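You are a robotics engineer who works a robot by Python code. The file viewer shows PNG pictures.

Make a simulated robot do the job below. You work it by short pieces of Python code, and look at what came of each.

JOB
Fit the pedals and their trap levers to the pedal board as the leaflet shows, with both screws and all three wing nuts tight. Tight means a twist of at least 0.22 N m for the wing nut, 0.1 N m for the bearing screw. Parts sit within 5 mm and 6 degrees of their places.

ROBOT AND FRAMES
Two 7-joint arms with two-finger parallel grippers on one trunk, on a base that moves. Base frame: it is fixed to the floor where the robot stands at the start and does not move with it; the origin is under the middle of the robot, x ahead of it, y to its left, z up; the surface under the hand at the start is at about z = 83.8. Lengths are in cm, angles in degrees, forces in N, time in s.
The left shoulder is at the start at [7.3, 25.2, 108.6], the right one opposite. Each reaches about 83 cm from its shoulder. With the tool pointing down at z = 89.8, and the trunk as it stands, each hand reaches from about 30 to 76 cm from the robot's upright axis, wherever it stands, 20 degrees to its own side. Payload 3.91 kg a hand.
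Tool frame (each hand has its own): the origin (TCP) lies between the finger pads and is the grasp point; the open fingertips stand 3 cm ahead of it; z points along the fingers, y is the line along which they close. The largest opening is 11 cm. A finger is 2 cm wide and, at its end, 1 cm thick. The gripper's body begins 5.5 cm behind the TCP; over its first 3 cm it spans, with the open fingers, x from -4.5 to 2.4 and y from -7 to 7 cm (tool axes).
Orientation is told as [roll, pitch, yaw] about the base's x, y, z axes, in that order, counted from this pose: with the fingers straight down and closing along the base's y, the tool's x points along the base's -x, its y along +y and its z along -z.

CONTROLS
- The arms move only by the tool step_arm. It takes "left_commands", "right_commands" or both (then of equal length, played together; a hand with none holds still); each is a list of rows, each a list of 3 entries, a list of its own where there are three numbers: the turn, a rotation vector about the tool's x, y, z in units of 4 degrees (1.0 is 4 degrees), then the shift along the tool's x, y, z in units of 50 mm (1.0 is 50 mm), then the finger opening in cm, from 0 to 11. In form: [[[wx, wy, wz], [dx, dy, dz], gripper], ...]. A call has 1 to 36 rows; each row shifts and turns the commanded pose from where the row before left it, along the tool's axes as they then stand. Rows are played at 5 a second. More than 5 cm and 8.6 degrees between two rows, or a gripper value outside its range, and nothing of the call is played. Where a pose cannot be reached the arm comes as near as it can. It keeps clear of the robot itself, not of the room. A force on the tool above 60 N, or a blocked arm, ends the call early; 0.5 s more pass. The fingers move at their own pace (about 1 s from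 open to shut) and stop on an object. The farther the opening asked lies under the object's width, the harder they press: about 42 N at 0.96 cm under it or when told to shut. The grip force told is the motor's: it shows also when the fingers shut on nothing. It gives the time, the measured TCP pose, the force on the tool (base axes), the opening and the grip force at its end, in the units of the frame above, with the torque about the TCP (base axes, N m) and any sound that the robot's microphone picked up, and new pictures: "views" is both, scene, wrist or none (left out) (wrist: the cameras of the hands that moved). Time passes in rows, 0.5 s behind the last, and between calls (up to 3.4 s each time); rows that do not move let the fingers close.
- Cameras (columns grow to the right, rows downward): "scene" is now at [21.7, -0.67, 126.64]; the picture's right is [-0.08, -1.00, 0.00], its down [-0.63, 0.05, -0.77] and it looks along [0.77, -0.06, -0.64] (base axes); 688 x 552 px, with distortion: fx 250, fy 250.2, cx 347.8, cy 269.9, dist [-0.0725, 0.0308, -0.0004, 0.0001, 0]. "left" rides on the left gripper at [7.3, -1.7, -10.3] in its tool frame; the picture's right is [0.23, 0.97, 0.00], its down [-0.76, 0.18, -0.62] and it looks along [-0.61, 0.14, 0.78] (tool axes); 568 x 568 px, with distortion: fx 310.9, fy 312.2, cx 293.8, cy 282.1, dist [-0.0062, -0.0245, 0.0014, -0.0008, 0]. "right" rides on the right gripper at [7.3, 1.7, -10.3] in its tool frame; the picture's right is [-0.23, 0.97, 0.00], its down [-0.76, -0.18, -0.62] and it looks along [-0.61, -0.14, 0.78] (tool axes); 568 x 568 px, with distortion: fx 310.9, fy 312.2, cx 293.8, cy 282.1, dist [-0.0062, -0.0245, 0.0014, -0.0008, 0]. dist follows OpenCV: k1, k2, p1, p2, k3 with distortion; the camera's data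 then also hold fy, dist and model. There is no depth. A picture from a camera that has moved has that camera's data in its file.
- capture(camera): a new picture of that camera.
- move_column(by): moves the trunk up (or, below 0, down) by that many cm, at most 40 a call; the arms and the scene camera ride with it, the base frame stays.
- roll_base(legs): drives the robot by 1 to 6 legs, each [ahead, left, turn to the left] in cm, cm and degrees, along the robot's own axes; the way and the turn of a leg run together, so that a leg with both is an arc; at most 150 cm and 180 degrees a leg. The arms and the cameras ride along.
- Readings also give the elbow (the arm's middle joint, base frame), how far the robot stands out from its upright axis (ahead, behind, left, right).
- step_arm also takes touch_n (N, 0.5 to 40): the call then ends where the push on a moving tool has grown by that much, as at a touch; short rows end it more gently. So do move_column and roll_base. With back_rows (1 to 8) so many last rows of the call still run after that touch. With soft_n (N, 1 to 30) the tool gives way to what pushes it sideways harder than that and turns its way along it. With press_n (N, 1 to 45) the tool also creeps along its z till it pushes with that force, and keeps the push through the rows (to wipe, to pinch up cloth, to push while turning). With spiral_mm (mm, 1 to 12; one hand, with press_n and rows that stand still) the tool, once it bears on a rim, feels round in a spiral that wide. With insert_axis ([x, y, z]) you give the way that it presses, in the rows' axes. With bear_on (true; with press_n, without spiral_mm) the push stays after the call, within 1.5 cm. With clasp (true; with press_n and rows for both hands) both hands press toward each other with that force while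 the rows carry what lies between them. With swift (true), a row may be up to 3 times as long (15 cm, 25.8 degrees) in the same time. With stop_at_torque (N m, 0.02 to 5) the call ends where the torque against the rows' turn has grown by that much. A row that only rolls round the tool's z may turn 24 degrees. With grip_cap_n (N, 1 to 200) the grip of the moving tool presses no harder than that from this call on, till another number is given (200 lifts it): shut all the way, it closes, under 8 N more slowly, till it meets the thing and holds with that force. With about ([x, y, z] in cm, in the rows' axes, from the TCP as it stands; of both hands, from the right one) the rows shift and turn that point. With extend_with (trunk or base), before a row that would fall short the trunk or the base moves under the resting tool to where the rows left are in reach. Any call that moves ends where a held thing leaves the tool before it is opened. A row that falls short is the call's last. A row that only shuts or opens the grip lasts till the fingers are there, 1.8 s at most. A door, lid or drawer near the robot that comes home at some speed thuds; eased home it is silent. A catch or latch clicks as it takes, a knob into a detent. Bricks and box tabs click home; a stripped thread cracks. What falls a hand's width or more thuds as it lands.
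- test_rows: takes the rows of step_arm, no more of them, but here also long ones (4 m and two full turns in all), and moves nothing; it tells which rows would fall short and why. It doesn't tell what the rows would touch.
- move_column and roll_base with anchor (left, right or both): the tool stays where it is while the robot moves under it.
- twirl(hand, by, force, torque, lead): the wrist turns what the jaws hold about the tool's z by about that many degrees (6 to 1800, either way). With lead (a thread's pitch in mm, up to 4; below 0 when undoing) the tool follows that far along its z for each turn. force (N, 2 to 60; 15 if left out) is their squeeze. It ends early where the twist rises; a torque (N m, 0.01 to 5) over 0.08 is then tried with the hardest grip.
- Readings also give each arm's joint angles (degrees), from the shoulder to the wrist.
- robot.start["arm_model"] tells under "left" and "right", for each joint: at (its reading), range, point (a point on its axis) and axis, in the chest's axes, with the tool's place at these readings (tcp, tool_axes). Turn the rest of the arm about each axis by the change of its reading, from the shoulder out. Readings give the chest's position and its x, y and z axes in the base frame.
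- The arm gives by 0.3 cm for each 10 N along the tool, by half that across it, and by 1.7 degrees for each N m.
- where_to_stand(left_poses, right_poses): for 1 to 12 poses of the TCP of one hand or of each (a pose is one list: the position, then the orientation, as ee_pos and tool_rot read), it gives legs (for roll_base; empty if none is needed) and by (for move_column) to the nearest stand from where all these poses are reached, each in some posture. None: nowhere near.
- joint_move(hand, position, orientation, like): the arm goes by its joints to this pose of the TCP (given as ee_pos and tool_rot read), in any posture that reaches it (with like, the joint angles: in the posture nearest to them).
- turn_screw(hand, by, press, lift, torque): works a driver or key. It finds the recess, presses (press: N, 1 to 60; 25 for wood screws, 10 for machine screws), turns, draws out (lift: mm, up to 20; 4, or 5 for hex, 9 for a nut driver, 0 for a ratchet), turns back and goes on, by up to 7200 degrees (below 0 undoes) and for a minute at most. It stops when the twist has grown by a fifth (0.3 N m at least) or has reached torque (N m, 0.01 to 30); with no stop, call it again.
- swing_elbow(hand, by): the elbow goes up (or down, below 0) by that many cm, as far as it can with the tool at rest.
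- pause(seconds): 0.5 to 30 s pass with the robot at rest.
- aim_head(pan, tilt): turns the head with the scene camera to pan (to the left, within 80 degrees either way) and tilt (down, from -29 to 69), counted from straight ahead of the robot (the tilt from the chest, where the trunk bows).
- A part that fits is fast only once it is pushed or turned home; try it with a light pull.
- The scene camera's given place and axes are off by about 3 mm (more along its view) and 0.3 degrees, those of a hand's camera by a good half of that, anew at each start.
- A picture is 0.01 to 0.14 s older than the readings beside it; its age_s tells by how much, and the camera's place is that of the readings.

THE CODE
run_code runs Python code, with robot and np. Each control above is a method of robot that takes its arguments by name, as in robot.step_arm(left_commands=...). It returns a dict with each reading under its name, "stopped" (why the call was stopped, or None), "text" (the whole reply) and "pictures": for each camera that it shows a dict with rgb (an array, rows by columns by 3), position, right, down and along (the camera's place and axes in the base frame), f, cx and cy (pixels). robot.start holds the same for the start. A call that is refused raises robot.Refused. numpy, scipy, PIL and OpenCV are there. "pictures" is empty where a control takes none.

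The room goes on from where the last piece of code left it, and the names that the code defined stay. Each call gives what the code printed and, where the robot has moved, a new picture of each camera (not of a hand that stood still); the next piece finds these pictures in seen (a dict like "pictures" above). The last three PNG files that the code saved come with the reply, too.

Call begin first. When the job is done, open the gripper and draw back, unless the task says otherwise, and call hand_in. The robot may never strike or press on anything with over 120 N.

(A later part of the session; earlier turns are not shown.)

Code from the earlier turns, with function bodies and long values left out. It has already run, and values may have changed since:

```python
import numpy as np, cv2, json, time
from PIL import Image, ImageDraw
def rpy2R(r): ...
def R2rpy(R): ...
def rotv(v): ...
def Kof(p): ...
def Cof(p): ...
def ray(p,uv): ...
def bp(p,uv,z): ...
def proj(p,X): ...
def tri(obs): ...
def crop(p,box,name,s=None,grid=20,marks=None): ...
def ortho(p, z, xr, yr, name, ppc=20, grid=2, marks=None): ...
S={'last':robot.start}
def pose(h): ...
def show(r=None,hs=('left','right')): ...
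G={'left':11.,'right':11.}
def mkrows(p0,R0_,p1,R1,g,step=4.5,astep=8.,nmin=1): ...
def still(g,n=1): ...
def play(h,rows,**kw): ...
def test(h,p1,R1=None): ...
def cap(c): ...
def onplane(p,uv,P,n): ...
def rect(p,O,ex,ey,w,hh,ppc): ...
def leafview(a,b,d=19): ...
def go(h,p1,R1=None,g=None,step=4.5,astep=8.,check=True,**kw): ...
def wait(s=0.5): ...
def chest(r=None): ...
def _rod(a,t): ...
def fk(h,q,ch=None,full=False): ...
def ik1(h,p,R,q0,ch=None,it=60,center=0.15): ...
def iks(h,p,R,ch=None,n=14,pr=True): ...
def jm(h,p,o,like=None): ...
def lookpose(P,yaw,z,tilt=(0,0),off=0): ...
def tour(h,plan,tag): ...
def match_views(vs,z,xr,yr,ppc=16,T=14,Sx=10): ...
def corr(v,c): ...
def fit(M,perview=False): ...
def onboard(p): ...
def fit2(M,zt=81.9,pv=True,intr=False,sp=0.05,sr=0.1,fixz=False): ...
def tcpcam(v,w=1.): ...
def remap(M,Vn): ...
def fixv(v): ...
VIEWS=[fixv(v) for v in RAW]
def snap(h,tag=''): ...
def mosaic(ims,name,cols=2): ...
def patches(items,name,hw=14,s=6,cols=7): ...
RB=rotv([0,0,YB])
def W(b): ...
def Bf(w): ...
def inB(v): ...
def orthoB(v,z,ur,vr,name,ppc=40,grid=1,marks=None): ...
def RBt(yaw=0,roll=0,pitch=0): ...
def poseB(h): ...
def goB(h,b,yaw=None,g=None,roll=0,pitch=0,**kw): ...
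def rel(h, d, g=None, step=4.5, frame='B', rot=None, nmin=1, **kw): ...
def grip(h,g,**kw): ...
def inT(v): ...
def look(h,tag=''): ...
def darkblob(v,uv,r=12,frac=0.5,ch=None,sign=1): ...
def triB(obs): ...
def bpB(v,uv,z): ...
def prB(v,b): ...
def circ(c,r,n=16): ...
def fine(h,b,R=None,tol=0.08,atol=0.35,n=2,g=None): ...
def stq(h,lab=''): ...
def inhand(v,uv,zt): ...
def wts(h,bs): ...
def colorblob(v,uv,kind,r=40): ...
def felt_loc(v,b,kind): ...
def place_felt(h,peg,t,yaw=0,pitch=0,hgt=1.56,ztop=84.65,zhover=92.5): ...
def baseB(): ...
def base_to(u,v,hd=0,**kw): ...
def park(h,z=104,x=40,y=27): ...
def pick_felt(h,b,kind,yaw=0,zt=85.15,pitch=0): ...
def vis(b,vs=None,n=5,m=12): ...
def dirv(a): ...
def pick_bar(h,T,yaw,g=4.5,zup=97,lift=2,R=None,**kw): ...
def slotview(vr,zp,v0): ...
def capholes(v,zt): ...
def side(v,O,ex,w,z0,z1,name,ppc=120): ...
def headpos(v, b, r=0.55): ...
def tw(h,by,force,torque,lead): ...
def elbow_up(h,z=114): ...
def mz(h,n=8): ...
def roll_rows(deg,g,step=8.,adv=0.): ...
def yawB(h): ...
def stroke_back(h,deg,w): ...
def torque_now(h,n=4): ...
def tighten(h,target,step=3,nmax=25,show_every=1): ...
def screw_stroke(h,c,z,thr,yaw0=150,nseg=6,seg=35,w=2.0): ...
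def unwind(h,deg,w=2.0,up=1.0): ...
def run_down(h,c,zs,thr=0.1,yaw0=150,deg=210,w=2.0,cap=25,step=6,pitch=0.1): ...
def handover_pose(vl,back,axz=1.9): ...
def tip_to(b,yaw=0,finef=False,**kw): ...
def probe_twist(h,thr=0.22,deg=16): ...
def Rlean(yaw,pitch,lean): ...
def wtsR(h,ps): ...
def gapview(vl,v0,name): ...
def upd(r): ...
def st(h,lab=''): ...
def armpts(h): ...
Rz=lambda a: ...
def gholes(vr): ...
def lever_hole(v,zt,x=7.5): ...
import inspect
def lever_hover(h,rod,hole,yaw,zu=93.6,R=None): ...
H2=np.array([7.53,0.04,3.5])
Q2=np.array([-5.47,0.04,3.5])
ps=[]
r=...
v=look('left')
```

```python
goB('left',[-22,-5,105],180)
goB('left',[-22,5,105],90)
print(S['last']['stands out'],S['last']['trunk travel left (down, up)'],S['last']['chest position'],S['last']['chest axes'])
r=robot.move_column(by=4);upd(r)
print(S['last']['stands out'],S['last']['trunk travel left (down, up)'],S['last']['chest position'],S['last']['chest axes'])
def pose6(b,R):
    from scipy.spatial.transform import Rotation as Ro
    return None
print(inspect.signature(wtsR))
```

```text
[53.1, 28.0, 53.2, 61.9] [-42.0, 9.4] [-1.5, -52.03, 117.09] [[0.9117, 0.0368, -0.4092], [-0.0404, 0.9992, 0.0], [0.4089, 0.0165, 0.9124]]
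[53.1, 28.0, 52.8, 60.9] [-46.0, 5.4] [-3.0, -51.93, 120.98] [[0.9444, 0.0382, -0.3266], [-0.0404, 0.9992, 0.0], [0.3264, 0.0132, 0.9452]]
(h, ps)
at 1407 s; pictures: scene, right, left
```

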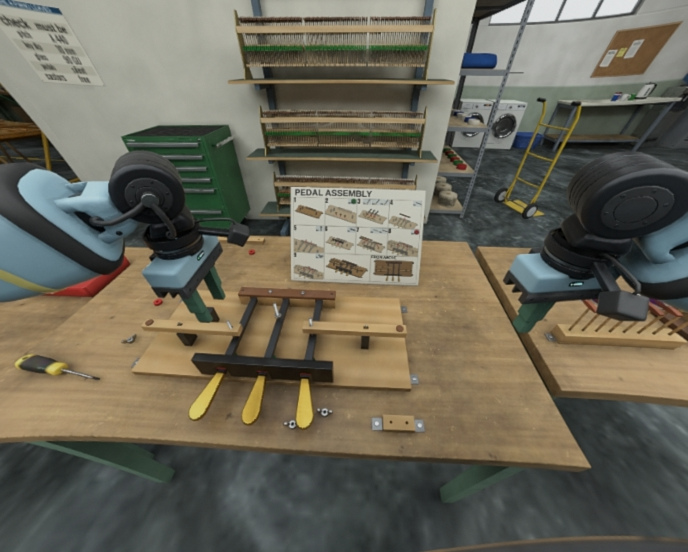

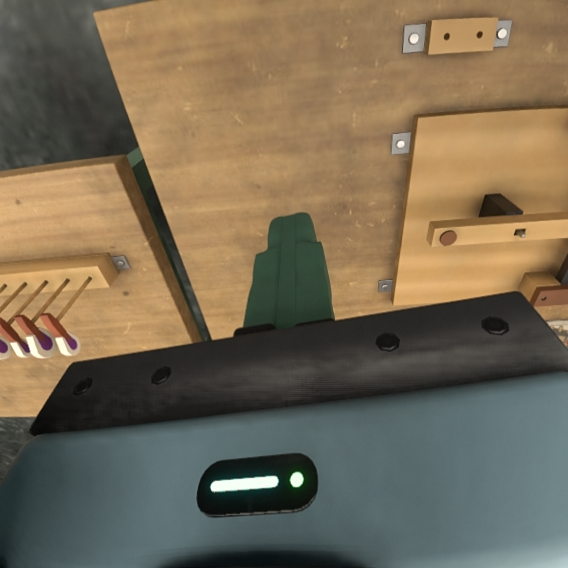

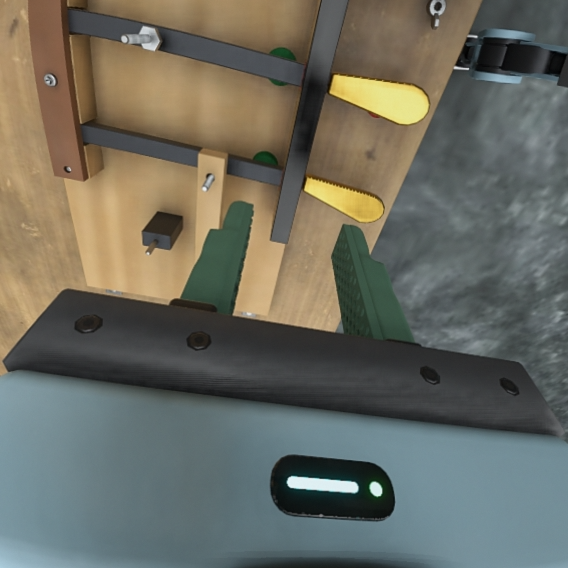

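```python
park('right',z=110,x=34,y=30)
base_to(-62,16,-30);print(baseB());st('left');st('right')
base_to(-47,16,-30,touch_n=10);print(baseB());st('left');st('right')
print(S['last']['stands out'],Bf(S['last']['chest position']),armpts('left'))
for lean in [0,5,10]:
    print(lean,test('left',W([33.2,28.3,85.25]),Rlean(90,0,lean)))
```

```text
base [-62.74  16.04 -29.93] None ['stops so far: 1']
[-62.74  16.04 -29.93]
 l B [-11.16  10.36 109.09] [-0.2  0.  52. ] F [0.  0.6 0.8] M [-0.01 -0.02 -0.01] w 4.19 g 0.0 
 r B [-47.92 -27.   109.99] [ -0.1  -0.2 -29.9] F [0.  0.  0.4] M [-0.05 -0.    0.02] w 0.0 g 31.1 
base [-46.61  16.42 -29.93] None ['stops so far: 1']
[-46.61  16.42 -29.93]
 l B [  4.61  10.17 109.05] [-0.2  0.  52. ] F [ 0.5  0.1 -1.2] M [ 0.01 -0.04 -0.02] w 4.19 g 0.2 
 r B [-32.22 -27.08 109.83] [ -0.1  -0.2 -29.9] F [-0.   0.5 -0.5] M [-0.    0.01 -0.01] w 0.0 g 30.7 
[53.1, 28.0, 52.7, 62.4] [-44.44  14.98 120.98] (array([-30.2 ,  35.86, 120.33]), array([  2.96,  39.97, 119.9 ]), array([  4.65,  10.23, 128.02]))
0 left hand would fall short: row 4 (row 4: the arm is stretched; short by 2.2 cm and 2.0 degrees; the last pose is in reach with the trunk moved by -5.0 cm; with extend_with the robot looks for a place from which the rows are in reach)
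5 every row is in reach
10 every row is in reach
at 1417 s; pictures: scene, right, left
```

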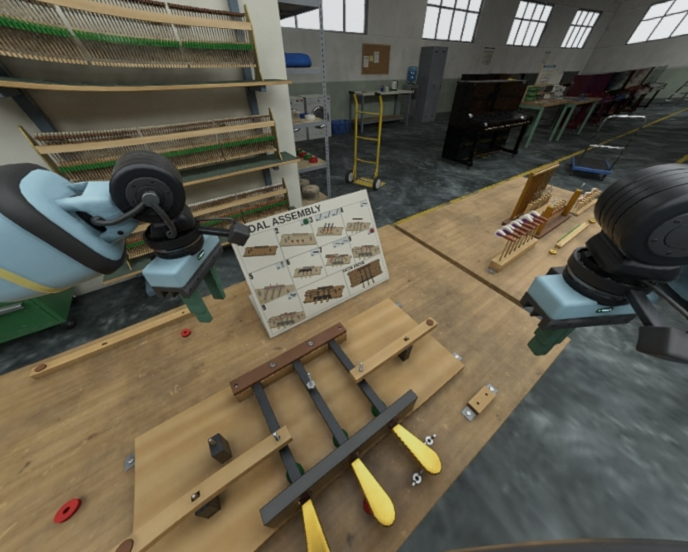

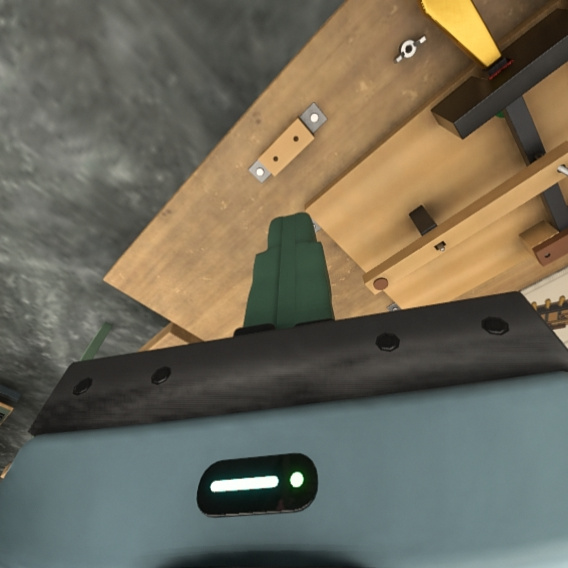

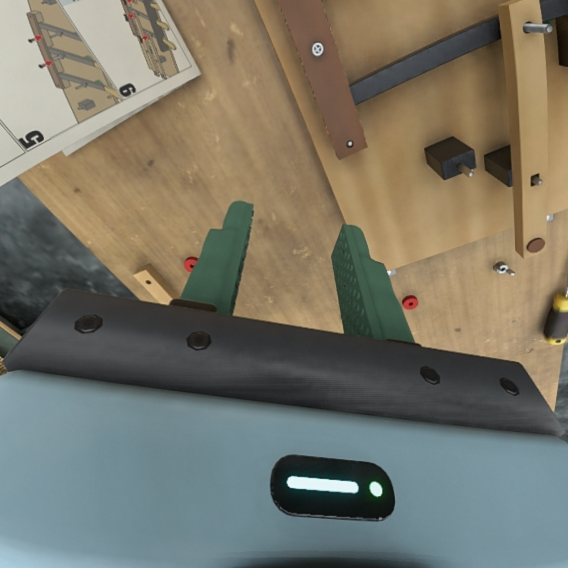

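```python
RL=Rlean(90,0,6)
print(RB.T@RL[:,2])
go('left',W([15,27,103]),RL,g=4.5)
go('left',W([32.0,27,96]),RL,g=4.5)
v=look('left');st('left');print(armpts('left'))
orthoB(v,83.6,(23,39),(15,42),'a.png',ppc=40)
VL3=[v]
```

```text
[ 0.1   0.   -0.99]
 l B [31.85 26.87 95.97] [-5.9  0.  89.9] F [-0.1  0.3  0.7] M [ 0.   -0.02  0.  ] w 4.48 g 0.1 
(array([-30.4 ,  35.88, 120.32]), array([  2.39,  40.88, 116.27]), array([ 29.79,  26.74, 114.74]))
at 1421 s; pictures: scene, left, a.png
```

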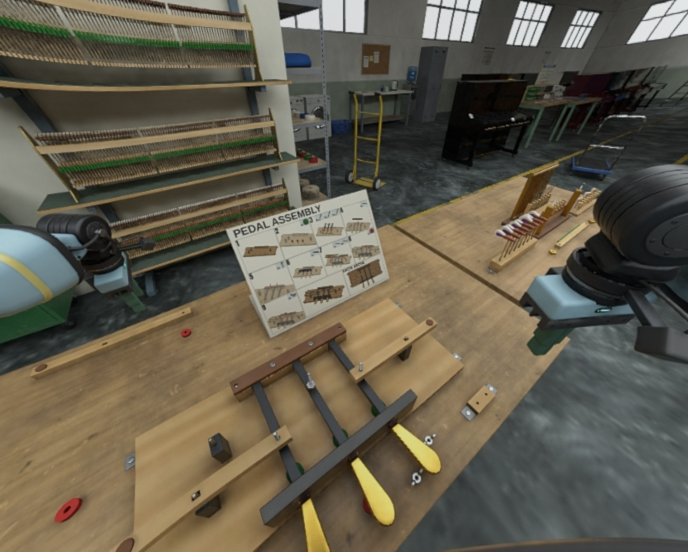

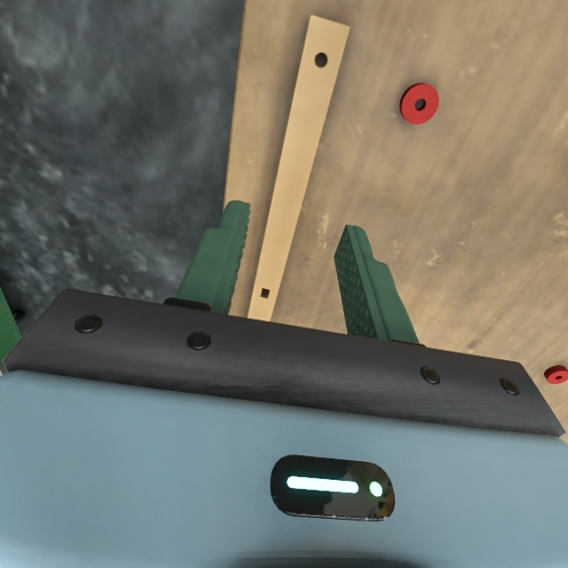

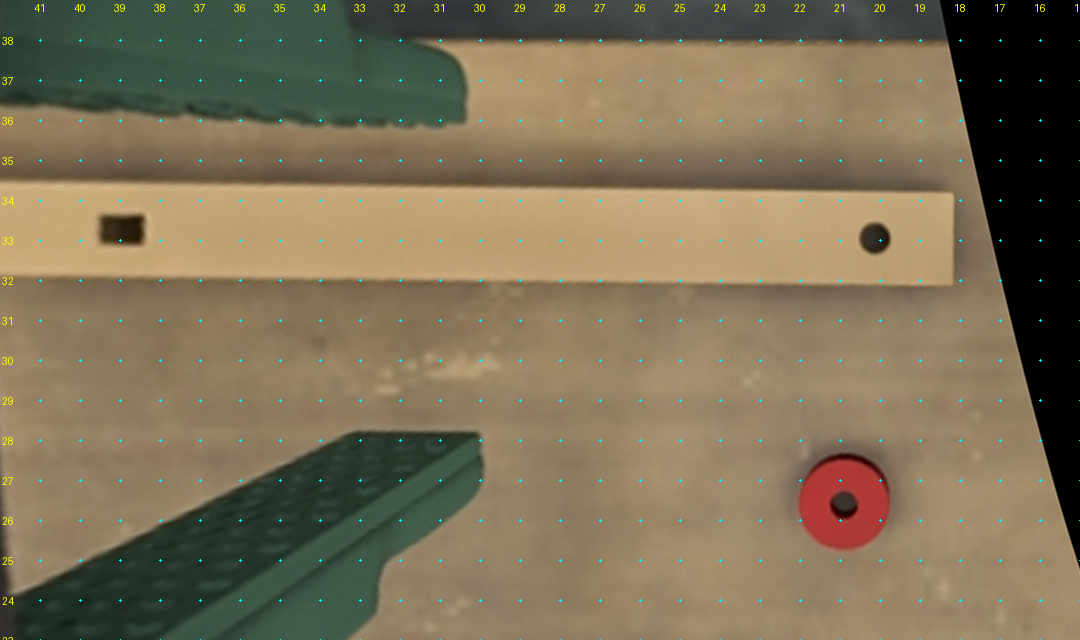

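```python
RL=Rlean(89.33,0,6)
T=np.array([32.88,28.4,85.4]);ax=RB.T@RL[:,2]
go('left',W(T-ax*4),RL,g=4.4,step=2.5)
go('left',W(T-ax*0.6),RL,step=1.0)
v=fine('left',T,RL,n=3);st('left')
grip('left',0,grip_cap_n=200);g0=look('left');st('left','grip')
rel('left',[-0.1,0,2],step=0.6);v=look('left');st('left','lift')
print(lever_hole(g0,1.8,8.3),lever_hole(v,1.8,8.3))
```

```text
l B [32.97 28.4  85.29] [-6.1 -0.3 89.3] F [ 1.   0.3 -0.5] M [-0.01 -0.01  0.  ] w 4.4 g 0.1 
grip l B [32.97 28.41 85.31] [-6.1 -0.4 89.3] F [1.5 0.5 0.4] M [ 0.01  0.03 -0.02] w 2.3 g 41.5 
lift l B [32.85 28.41 87.4 ] [-6.  -0.1 89.2] F [ 0.2 -0.5 -0.9] M [-0.1   0.   -0.01] w 2.3 g 41.7 
(array([8.33, 0.03, 1.8 ]), np.float64(28.90886725860324), array([357.84,  15.94])) (array([8.33, 0.04, 1.8 ]), np.float64(28.907490875273083), array([357.99,  15.99]))
at 1429 s; pictures: scene, left
```

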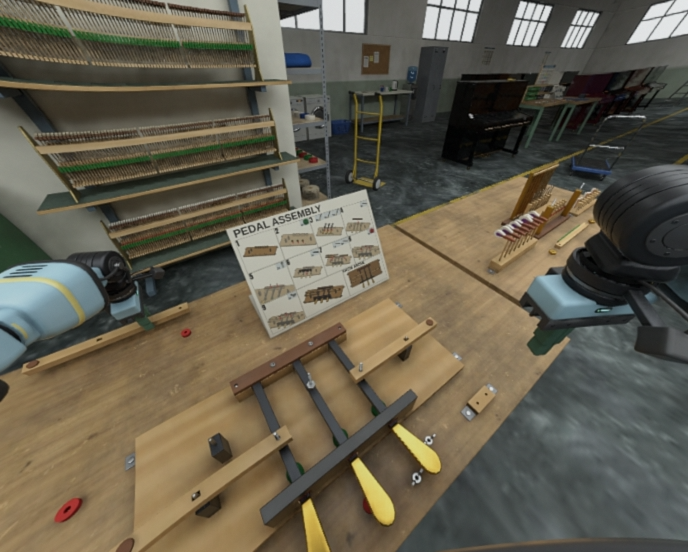

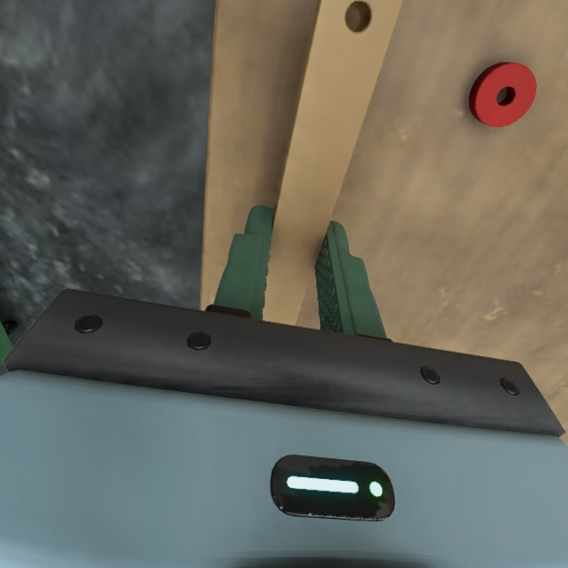

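```python
rel('left',[-2,0,6],step=1.5)
go('left',W([15,28,103]),RBt(90),step=2.5)
go('left',W([0,22,104]),RBt(80),step=2.5)
v=look('left');print(lever_hole(v,1.8,8.3))
base_to(-62,12,-30);base_to(-63,0,0);print(baseB());st('left');st('right')
v=look('left');print(lever_hole(v,1.8,8.3))
```

```text
(array([8.4 , 0.13, 1.8 ]), np.float64(23.173018318554337), array([361.64,  14.11]))
base [-61.8   11.65 -29.73] None ['stops so far: 1']
base [-63.47  -0.23   0.17] None ['stops so far: 1']
[-63.47  -0.23   0.17]
 l B [-25.84  28.43 104.01] [  0.1   0.1 110. ] F [-0.8  0.5 -0.1] M [-0.06 -0.03 -0.03] w 2.3 g 41.9 
 r B [-29.13 -30.11 109.83] [-0.2 -0.1 -0. ] F [0.6 0.5 0.6] M [-0.03  0.01  0.  ] w 0.0 g 30.2 
(array([8.39, 0.11, 1.8 ]), np.float64(23.642169108157916), array([360.92,  14.31]))
at 1439 s; pictures: scene, right, left
```

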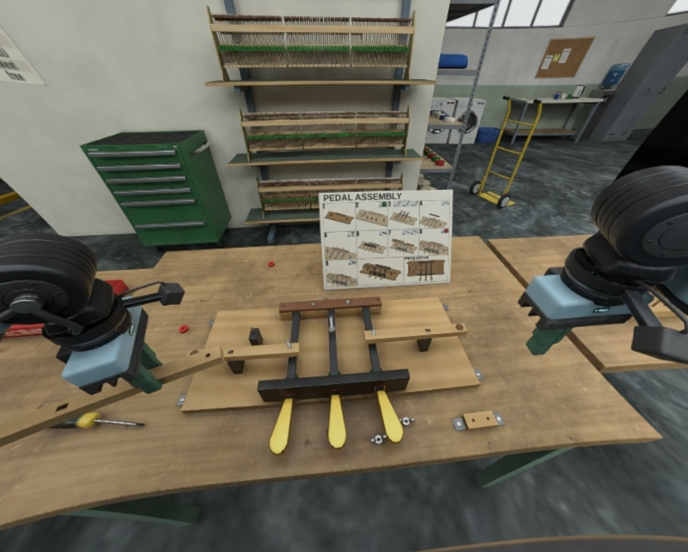

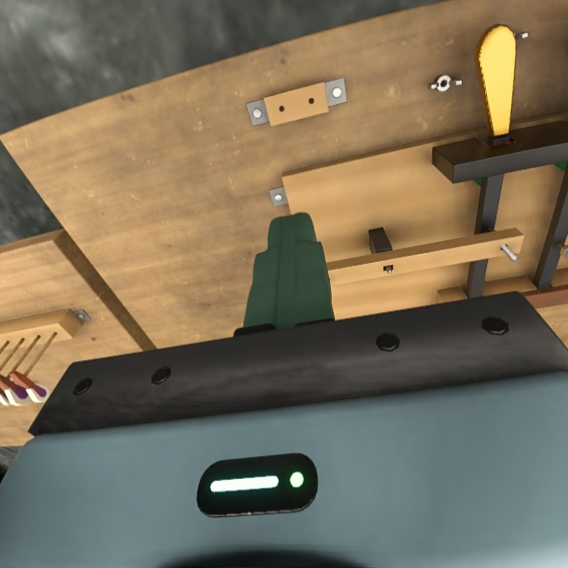

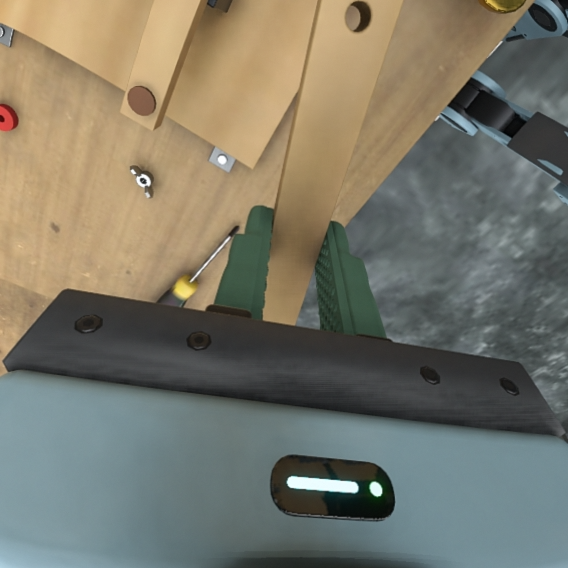

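```python
goB('left',[-9,8.35,102],90,step=3)
H3=np.array([8.33,0.04,3.6]);Q3=np.array([8.33-19,0.0,3.6])
v=lever_hover('left',[-8.98,0.02,93.25],H3,90,zu=93.75)
print(Bf(v['tcp']+v['R']@Q3))
p=prB(v,Bf(v['tcp']+v['R']@H3))
crop(v,(320,0,400,60),'a.png',s=10,marks=[prB(v,[-8.98,0.02,93.25]),p])
s=snap('scene')
side(s,[-10.18,36],[0,-1,0],42,84,100,'b.png',ppc=30)
```

```text
l B [-8.92  8.45 97.31] [ 0.1  0.1 90. ] F [ 0.  -0.5 -0.9] M [-0.07  0.01 -0.02] w 2.3 g 42.3 
hole underside [-8.95  0.06 93.75]
[-8.92 19.06 93.72]
at 1446 s; pictures: scene, left, a.png, b.png
```

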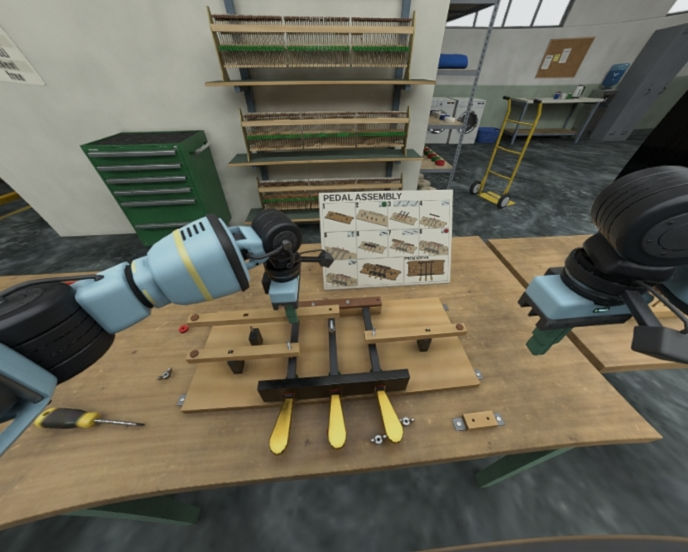

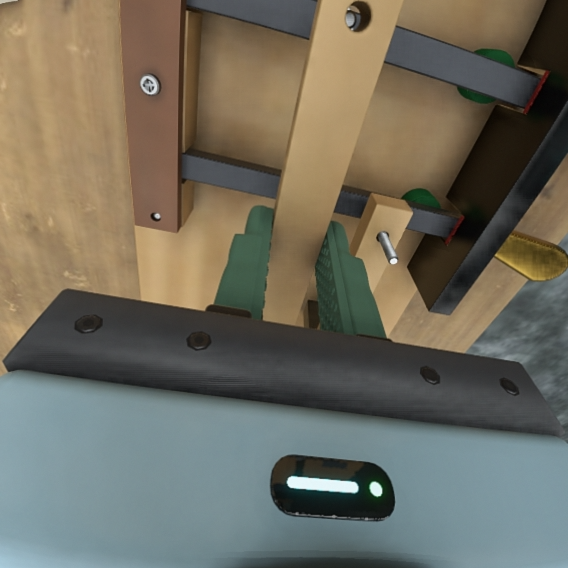

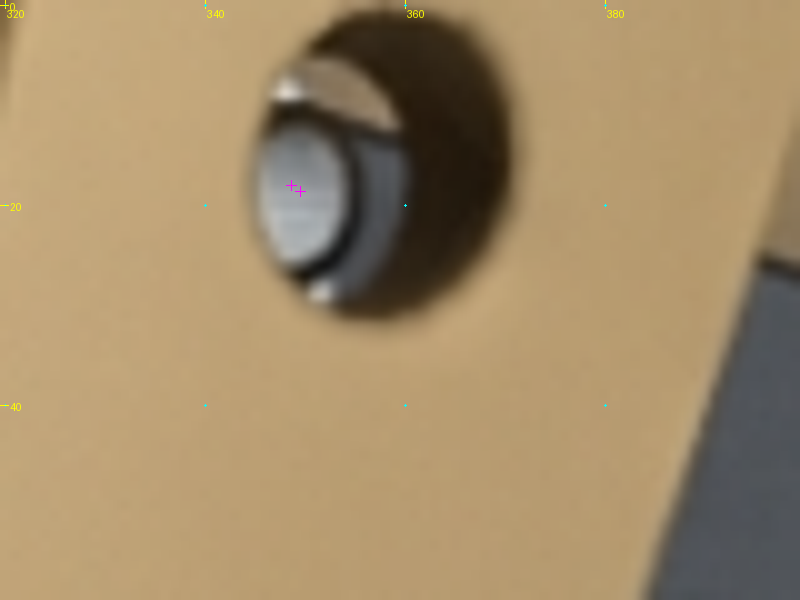

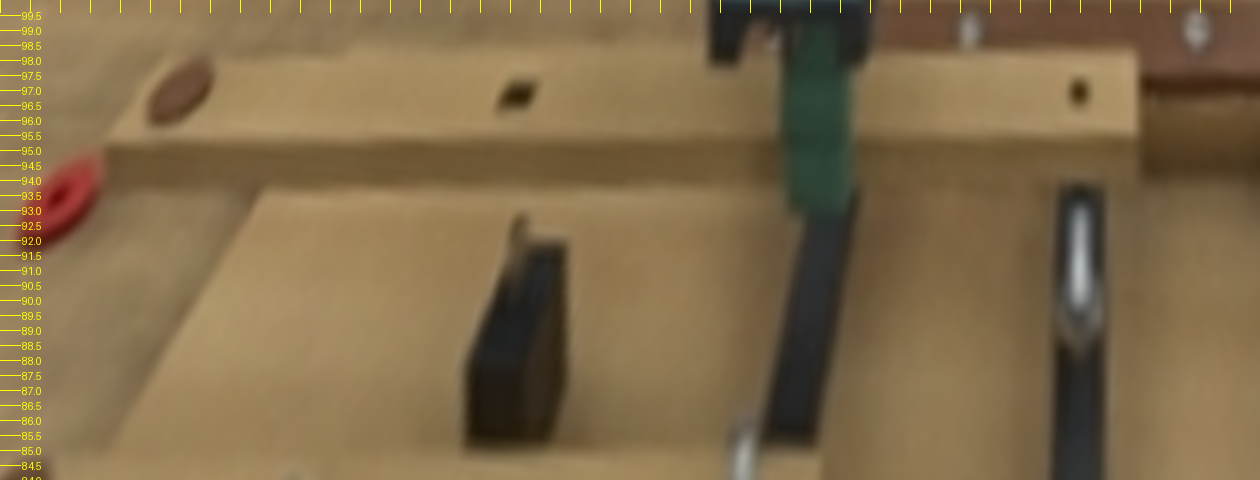

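```python
r=rel('left',[0,0,-1.6],step=0.15,touch_n=5);st('left')
def holes(h,H,Q,n=3):
    ps=[]
    for i in range(n):
        v=look(h);ps.append([Bf(v['tcp']+v['R']@H),Bf(v['tcp']+v['R']@Q)])
    return v,np.mean(ps,0)
v,hq=holes('left',H3,Q3);print(hq)
crop(v,(320,0,400,60),'a.png',s=10)
```

```text
l B [-8.9   8.39 95.72] [ 0.1  0.1 90. ] F [ 0.3 -0.7 -2.2] M [-0.07  0.01 -0.01] w 2.3 g 42.3 
[[-8.94  0.02 92.15]
 [-8.91 19.02 92.12]]
at 1451 s; pictures: scene, left, a.png
```

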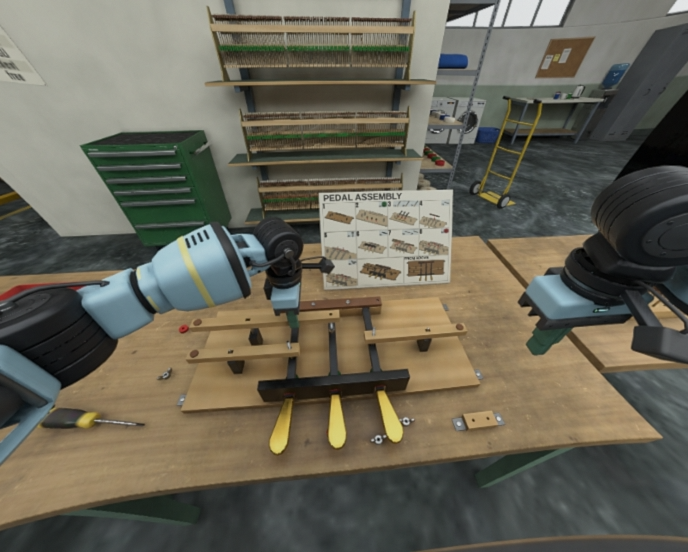

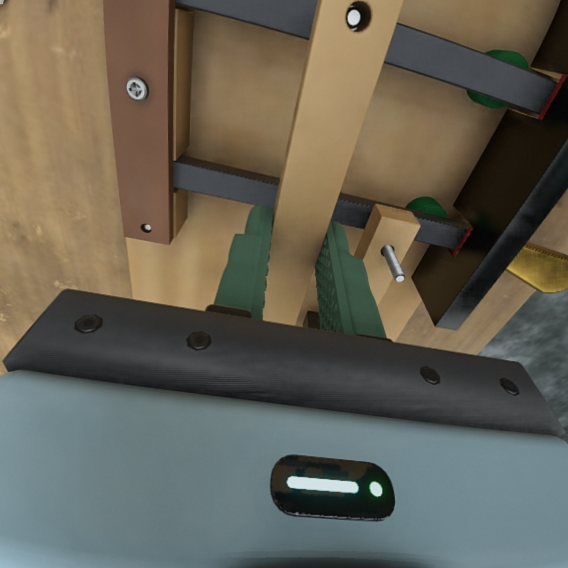

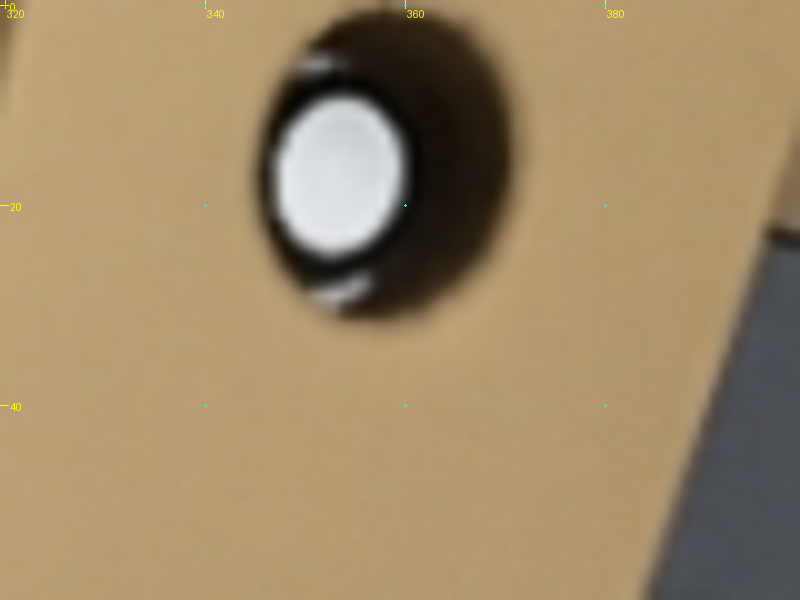

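```python
g=G['left']
play('left',[[[0,0,-0.2/4],[0,0.03/5,0],g]])
r=rel('left',[0,0,-1.4],step=0.12,touch_n=5);st('left')
if not r['stopped']:
    r=rel('left',[0,0,-1.7],step=0.25,touch_n=5);st('left')
if not r['stopped']:
    r=rel('left',[0,0,-0.7],step=0.08,touch_n=3);st('left')
v,hq=holes('left',H3,Q3);print(hq)
```

```text
l B [-8.82  8.48 94.19] [ 0.1  0.1 90. ] F [-0.6  0.  -1. ] M [-0.1   0.   -0.03] w 2.3 g 42.1 
 l B [-8.9   8.54 92.64] [ 0.1  0.2 90.1] F [-0.1  0.5 -0.9] M [-0.06  0.02  0.  ] w 2.3 g 41.7 
STOP stopped in row 8 (left hand): the force on the tool changed by as much as was asked; the commanded pose now lies on the row's line, as far along as the tool got
 l B [-8.99  8.3  92.3 ] [ 0.2 -0.3 89.9] F [-0.4  0.3  0.1] M [ 0.01 -0.02  0.01] w 2.3 g 41.5 
[[-9.04  0.02 88.69]
 [-9.02 19.02 88.8 ]]
at 1459 s; pictures: scene, left
```

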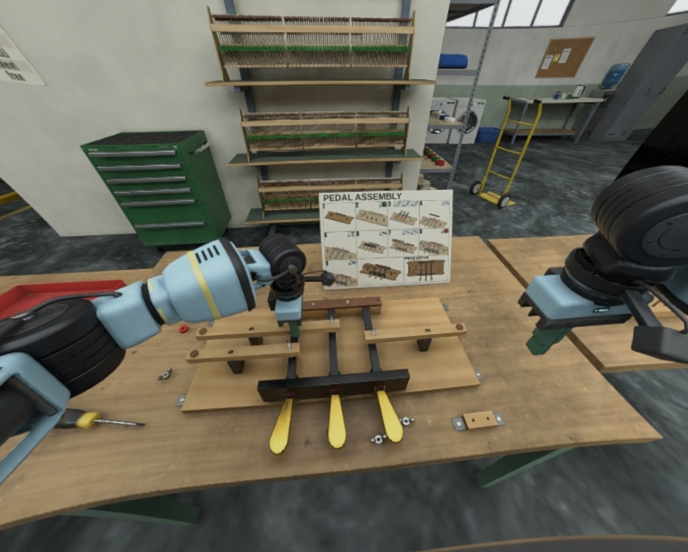

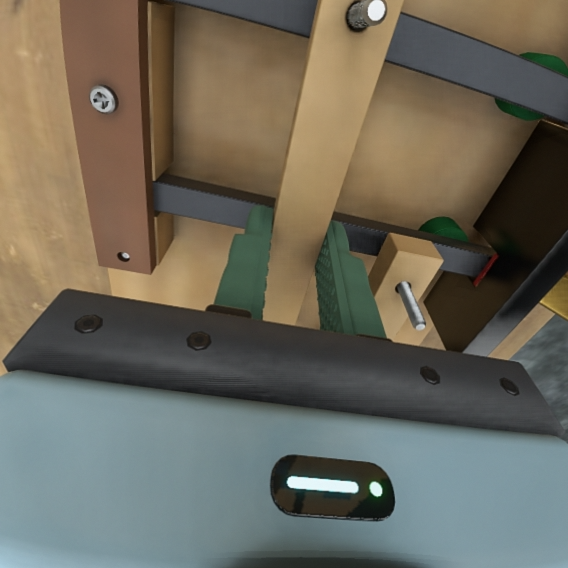

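```python
grip('left',3.6);st('left')
rel('left',[0,0,10],step=1.5)
goB('left',[-9,24,105],90)
v=look('left');orthoB(v,90.5,(-20,-2),(12,36),'a.png',ppc=36)
goB('left',[-3,-15,108],175)
goB('left',[0,-15,108],180,pitch=-30) if 'reach' in str(test('left',W([0,-15,108]),RBt(180,0,-30))) and False else None
```

```text
l B [-8.98  8.32 92.3 ] [ 0.2  0.3 90.1] F [ 0.9 -0.1 -1.2] M [-0.02  0.03  0.03] w 3.62 g 0.0 
  off left [-0.26  0.01  0.18] 0.4
Traceback (most recent call last):
  File "code163", line 5, in <module>
    goB('left',[-3,-15,108],175)
    ~~~^^^^^^^^^^^^^^^^^^^^^^^^^
RuntimeError: left hand would fall short: row 9, 10, 11 (row 9: the arm would meet the robot's body; short by 1.6 cm and 4.0 degrees; no clear posture reaches the last pose from here; it does with the base 7.1 cm ahead and -7.1 to the left; with extend_with the robot looks for a place from which the rows are in reach)
at 1463 s; pictures: scene, left, a.png
```

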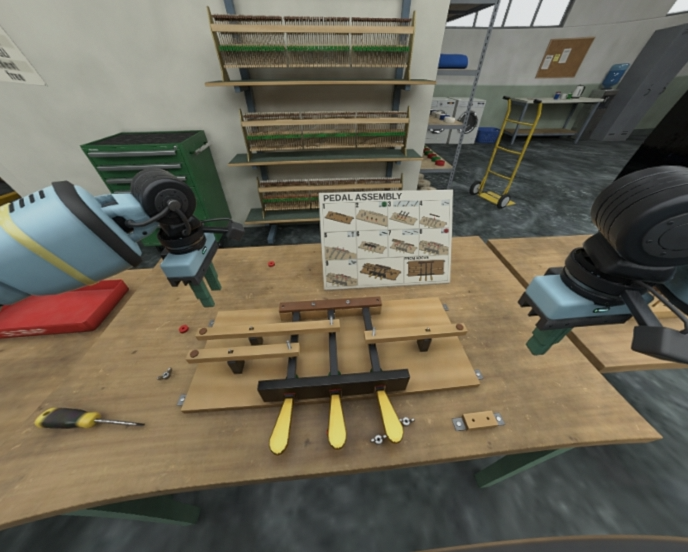

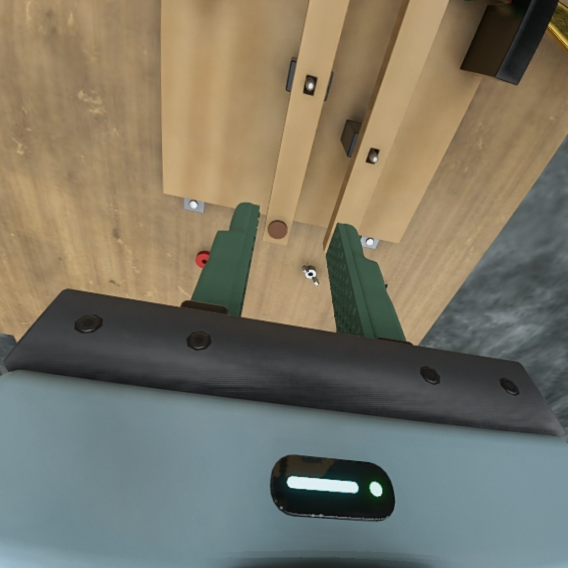

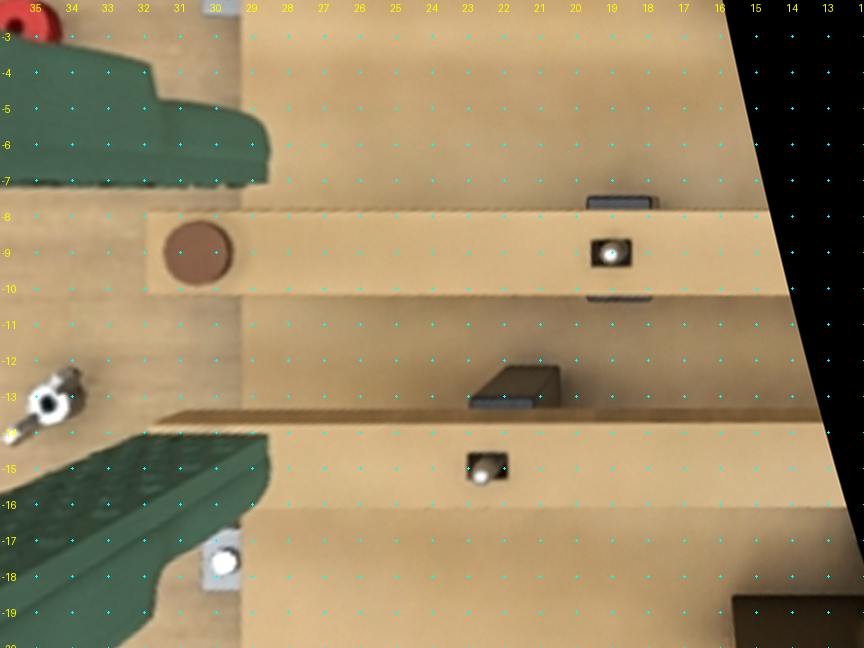

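```python
import os
print(sorted(os.listdir('.')))
# score views by how large the leaflet appears
C=np.array([[11.7,1.4,81.8],[11.7,-40,81.8],[26.3,-40,108.7],[26.3,1.4,108.7]])
n=np.cross(C[1]-C[0],C[3]-C[0]);n/=np.linalg.norm(n)
def best(pt):
    out=[]
    for i,v in enumerate(VIEWS if isinstance(VIEWS,list) else VIEWS.values()):
        try:
            p=prB(v,pt);d=W(pt)-v['position'];dist=np.linalg.norm(d)
            if d@v['along']>0.6*dist and 20<p[0]<548 and 20<p[1]<290: out.append((round(dist,1),i))
        except Exception as e: pass
    return sorted(out)[:6]
P=lambda a,b: C[0]+(C[1]-C[0])*a+(C[3]-C[0])*b
for a,b in [(0.15,0.15),(0.5,0.15),(0.85,0.45),(0.6,0.45)]: print(a,b,best(P(a,b)))
```

```text
['.link', '.mark', '.new', '.shown', 'a.png', 'b.png', 'c.png', 'lib.py', 'lib10.py', 'lib2.py', 'lib3.py', 'lib4.py', 'lib5.py', 'lib6.py', 'lib7.py', 'lib8.py', 'lib9.py', 'now.json', 'pics', 'printed.txt']
0.15 0.15 [(np.float64(21.7), 244), (np.float64(22.9), 245), (np.float64(24.1), 246), (np.float64(28.3), 85), (np.float64(28.3), 87), (np.float64(28.3), 89)]
0.5 0.15 [(np.float64(26.2), 104), (np.float64(26.2), 106), (np.float64(26.3), 107), (np.float64(26.4), 137), (np.float64(26.4), 140), (np.float64(40.7), 279)]
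0.85 0.45 [(np.float64(56.5), 190), (np.float64(56.9), 225), (np.float64(58.0), 280), (np.float64(58.1), 281), (np.float64(58.1), 282), (np.float64(58.2), 164)]
0.6 0.45 [(np.float64(46.9), 190), (np.float64(47.8), 225), (np.float64(48.2), 280), (np.float64(48.3), 281), (np.float64(48.3), 282), (np.float64(48.8), 164)]
at 1463 s; pictures: none, as the robot has not moved
```

```python
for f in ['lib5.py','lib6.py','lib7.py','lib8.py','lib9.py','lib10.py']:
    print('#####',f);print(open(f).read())
def loadpic(n):
    j=json.load(open('pics/%s.json'%n));j['rgb']=np.array(Image.open('pics/%s.png'%n).convert('RGB'));return j
ims=[Image.open('pics/%s.png'%n).convert('RGB') for n in ['010_right','014_right','017_right','020_right']]
M=Image.new('RGB',(1136,1136))
for i,I in enumerate(ims): M.paste(I.rotate(180),((i%2)*568,(i//2)*568))
M.save('a.png')
```

```text
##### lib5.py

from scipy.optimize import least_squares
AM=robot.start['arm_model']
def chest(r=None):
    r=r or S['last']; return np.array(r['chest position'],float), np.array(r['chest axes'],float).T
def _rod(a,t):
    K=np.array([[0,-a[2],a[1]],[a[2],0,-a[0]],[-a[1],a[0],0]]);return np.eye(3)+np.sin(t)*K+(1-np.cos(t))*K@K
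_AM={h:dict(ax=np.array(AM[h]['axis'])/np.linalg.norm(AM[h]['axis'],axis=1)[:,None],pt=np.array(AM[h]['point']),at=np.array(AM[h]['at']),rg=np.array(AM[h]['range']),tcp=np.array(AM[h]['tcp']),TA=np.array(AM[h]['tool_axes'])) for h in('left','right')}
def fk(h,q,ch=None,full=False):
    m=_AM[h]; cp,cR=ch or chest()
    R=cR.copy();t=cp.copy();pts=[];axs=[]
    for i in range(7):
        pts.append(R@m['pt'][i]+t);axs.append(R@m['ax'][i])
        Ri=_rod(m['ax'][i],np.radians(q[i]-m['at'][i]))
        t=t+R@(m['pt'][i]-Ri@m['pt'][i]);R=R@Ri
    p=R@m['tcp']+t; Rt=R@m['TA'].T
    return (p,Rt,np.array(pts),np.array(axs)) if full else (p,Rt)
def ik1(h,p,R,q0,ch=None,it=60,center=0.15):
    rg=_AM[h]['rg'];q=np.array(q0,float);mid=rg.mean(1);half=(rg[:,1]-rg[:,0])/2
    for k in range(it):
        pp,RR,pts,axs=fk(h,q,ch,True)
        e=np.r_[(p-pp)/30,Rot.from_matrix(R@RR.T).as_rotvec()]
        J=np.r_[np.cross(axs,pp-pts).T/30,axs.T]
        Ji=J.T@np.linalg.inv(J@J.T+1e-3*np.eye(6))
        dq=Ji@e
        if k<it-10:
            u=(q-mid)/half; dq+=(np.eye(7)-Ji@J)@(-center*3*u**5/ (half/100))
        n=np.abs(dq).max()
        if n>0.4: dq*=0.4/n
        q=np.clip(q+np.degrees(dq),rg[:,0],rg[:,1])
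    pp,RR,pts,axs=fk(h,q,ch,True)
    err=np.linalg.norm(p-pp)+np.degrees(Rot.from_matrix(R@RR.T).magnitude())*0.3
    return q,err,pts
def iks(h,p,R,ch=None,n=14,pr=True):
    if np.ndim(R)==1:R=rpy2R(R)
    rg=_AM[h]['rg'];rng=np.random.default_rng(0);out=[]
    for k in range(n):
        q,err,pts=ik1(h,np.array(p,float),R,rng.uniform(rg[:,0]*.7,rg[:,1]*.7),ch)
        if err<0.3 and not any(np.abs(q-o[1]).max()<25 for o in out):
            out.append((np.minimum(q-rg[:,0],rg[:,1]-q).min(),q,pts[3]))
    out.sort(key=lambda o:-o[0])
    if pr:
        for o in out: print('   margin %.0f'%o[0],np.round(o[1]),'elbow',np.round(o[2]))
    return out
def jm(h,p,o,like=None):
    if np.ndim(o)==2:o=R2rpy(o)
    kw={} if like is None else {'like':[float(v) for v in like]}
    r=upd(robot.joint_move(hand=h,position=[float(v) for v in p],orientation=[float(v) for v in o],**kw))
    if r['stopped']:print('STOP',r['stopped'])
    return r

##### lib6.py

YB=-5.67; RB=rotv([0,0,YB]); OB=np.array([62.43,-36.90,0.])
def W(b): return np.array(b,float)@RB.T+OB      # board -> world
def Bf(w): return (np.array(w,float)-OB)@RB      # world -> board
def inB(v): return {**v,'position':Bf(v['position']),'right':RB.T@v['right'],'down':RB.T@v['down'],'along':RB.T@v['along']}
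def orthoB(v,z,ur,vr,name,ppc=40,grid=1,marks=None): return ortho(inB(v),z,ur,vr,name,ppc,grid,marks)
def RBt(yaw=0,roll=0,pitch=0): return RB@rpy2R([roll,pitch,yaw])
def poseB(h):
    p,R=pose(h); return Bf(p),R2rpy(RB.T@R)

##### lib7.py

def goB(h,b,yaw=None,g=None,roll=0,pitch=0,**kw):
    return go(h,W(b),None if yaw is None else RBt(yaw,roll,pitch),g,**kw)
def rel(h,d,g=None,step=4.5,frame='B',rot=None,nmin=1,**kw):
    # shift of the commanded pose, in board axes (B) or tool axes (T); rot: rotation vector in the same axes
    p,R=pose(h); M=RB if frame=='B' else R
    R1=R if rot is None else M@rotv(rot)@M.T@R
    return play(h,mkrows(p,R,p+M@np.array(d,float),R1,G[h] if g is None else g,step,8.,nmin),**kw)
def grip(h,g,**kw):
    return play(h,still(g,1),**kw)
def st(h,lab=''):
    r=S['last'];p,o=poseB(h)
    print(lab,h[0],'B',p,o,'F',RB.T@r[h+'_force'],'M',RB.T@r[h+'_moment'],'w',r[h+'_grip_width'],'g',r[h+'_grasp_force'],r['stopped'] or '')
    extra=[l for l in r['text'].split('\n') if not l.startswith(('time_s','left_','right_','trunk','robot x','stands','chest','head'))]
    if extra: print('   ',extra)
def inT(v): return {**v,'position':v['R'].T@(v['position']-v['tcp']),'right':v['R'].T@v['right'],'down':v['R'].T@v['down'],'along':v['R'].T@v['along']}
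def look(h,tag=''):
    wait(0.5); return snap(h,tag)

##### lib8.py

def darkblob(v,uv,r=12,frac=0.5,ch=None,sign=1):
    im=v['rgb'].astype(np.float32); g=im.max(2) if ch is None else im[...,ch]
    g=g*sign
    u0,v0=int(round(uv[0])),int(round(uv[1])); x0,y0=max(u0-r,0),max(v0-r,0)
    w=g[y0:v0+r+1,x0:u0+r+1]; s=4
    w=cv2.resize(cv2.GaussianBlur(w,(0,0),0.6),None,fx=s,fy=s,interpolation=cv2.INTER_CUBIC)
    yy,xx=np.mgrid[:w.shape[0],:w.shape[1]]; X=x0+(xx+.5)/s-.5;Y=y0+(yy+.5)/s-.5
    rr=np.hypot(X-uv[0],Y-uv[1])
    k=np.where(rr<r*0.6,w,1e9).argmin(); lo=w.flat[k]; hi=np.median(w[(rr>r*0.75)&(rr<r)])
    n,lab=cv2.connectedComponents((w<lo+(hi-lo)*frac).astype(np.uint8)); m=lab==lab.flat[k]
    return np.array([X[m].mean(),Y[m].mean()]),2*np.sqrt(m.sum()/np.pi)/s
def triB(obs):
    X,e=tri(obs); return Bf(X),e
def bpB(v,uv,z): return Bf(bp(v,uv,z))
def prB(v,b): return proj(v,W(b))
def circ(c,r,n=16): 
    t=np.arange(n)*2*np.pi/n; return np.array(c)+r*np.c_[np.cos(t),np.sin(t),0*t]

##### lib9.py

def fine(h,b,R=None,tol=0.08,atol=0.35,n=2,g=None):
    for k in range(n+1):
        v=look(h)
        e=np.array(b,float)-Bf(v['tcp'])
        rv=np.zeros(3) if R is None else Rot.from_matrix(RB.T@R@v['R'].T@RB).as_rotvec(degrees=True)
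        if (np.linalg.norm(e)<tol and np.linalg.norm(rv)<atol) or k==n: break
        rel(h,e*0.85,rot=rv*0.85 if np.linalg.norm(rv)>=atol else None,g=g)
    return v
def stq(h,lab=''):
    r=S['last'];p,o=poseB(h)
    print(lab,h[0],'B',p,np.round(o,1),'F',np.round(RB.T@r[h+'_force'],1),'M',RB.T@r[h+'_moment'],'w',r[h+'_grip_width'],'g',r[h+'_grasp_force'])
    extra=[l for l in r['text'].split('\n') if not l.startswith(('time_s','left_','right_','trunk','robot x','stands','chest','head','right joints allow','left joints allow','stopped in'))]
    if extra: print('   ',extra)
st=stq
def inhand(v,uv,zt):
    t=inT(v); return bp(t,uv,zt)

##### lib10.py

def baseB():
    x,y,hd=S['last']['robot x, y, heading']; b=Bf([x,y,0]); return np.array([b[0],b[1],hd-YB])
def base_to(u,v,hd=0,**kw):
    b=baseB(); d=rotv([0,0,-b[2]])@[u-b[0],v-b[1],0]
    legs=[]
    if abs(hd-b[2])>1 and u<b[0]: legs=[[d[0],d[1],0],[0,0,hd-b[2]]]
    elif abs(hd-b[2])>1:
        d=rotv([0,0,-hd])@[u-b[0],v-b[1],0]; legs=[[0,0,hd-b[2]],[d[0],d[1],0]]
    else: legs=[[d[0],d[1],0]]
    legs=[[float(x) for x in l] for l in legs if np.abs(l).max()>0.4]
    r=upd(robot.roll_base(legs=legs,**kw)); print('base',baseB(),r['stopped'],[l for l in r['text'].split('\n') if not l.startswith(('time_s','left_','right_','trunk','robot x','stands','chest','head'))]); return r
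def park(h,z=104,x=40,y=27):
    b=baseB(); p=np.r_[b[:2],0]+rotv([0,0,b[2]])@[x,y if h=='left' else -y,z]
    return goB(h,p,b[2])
at 1463 s; pictures: a.png
```

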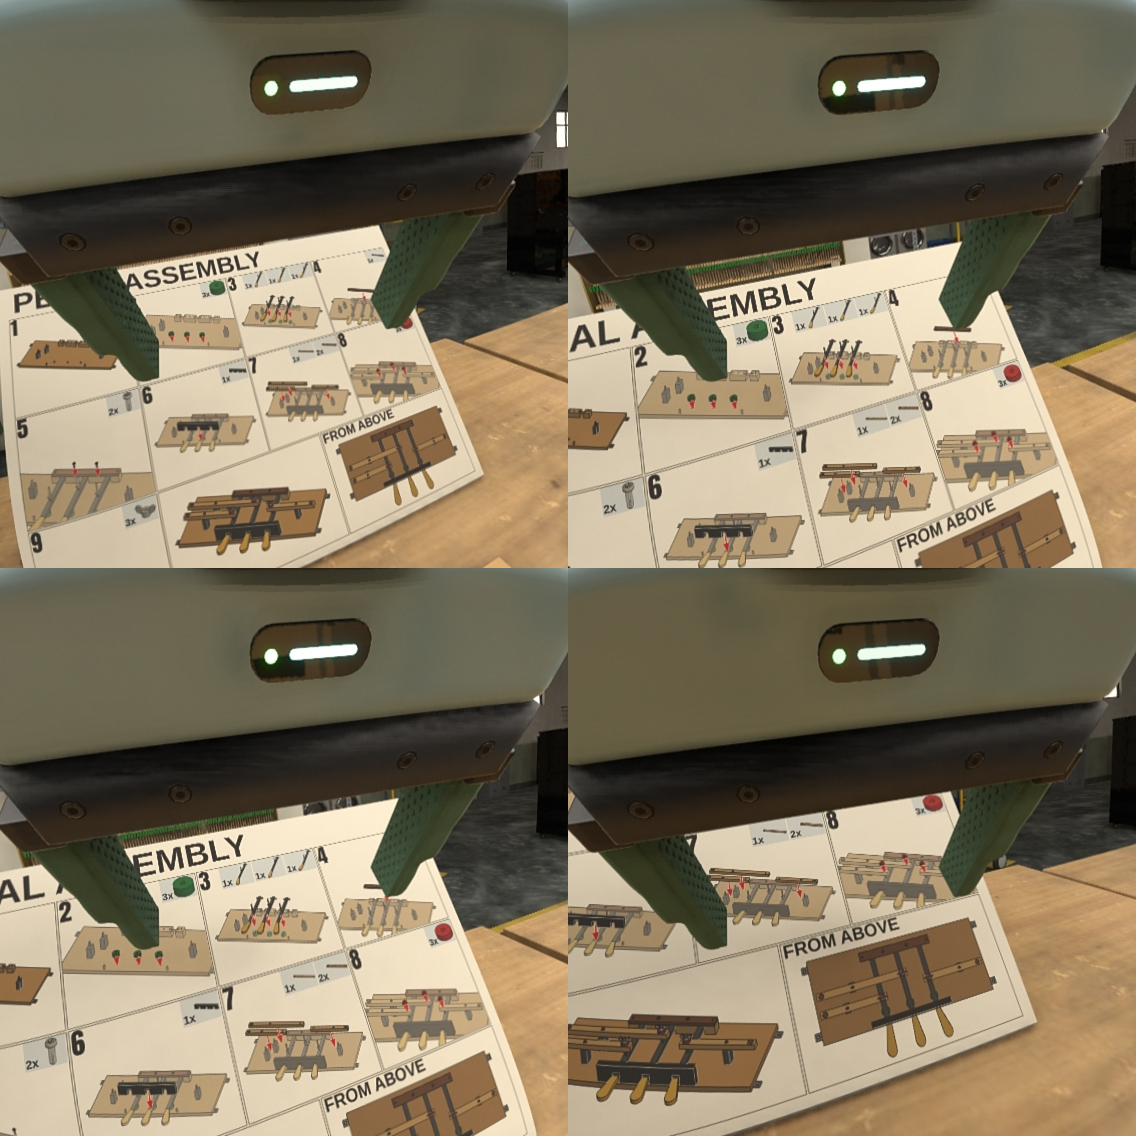

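```python
r=upd(robot.move_column(by=-4))
base_to(-57,10,0)
goB('left',[-1.5,42,100],0,g=4.4)
goB('left',[-1.5,42,91],0,g=4.4,step=2.5)
v=look('left');print(felt_loc(v,[-1.5,42],'r'))
orthoB(v,82.56,(-8,4),(36,48),'a.png',ppc=60)
```

```text
base [-56.89  10.19   0.17] None ['stops so far: 1']
(array([-1.36, 41.73, 82.56]), np.float64(0.7090002668393682), array([-1.36, 41.73, 82.56]))
at 1471 s; pictures: scene, right, left, a.png
```

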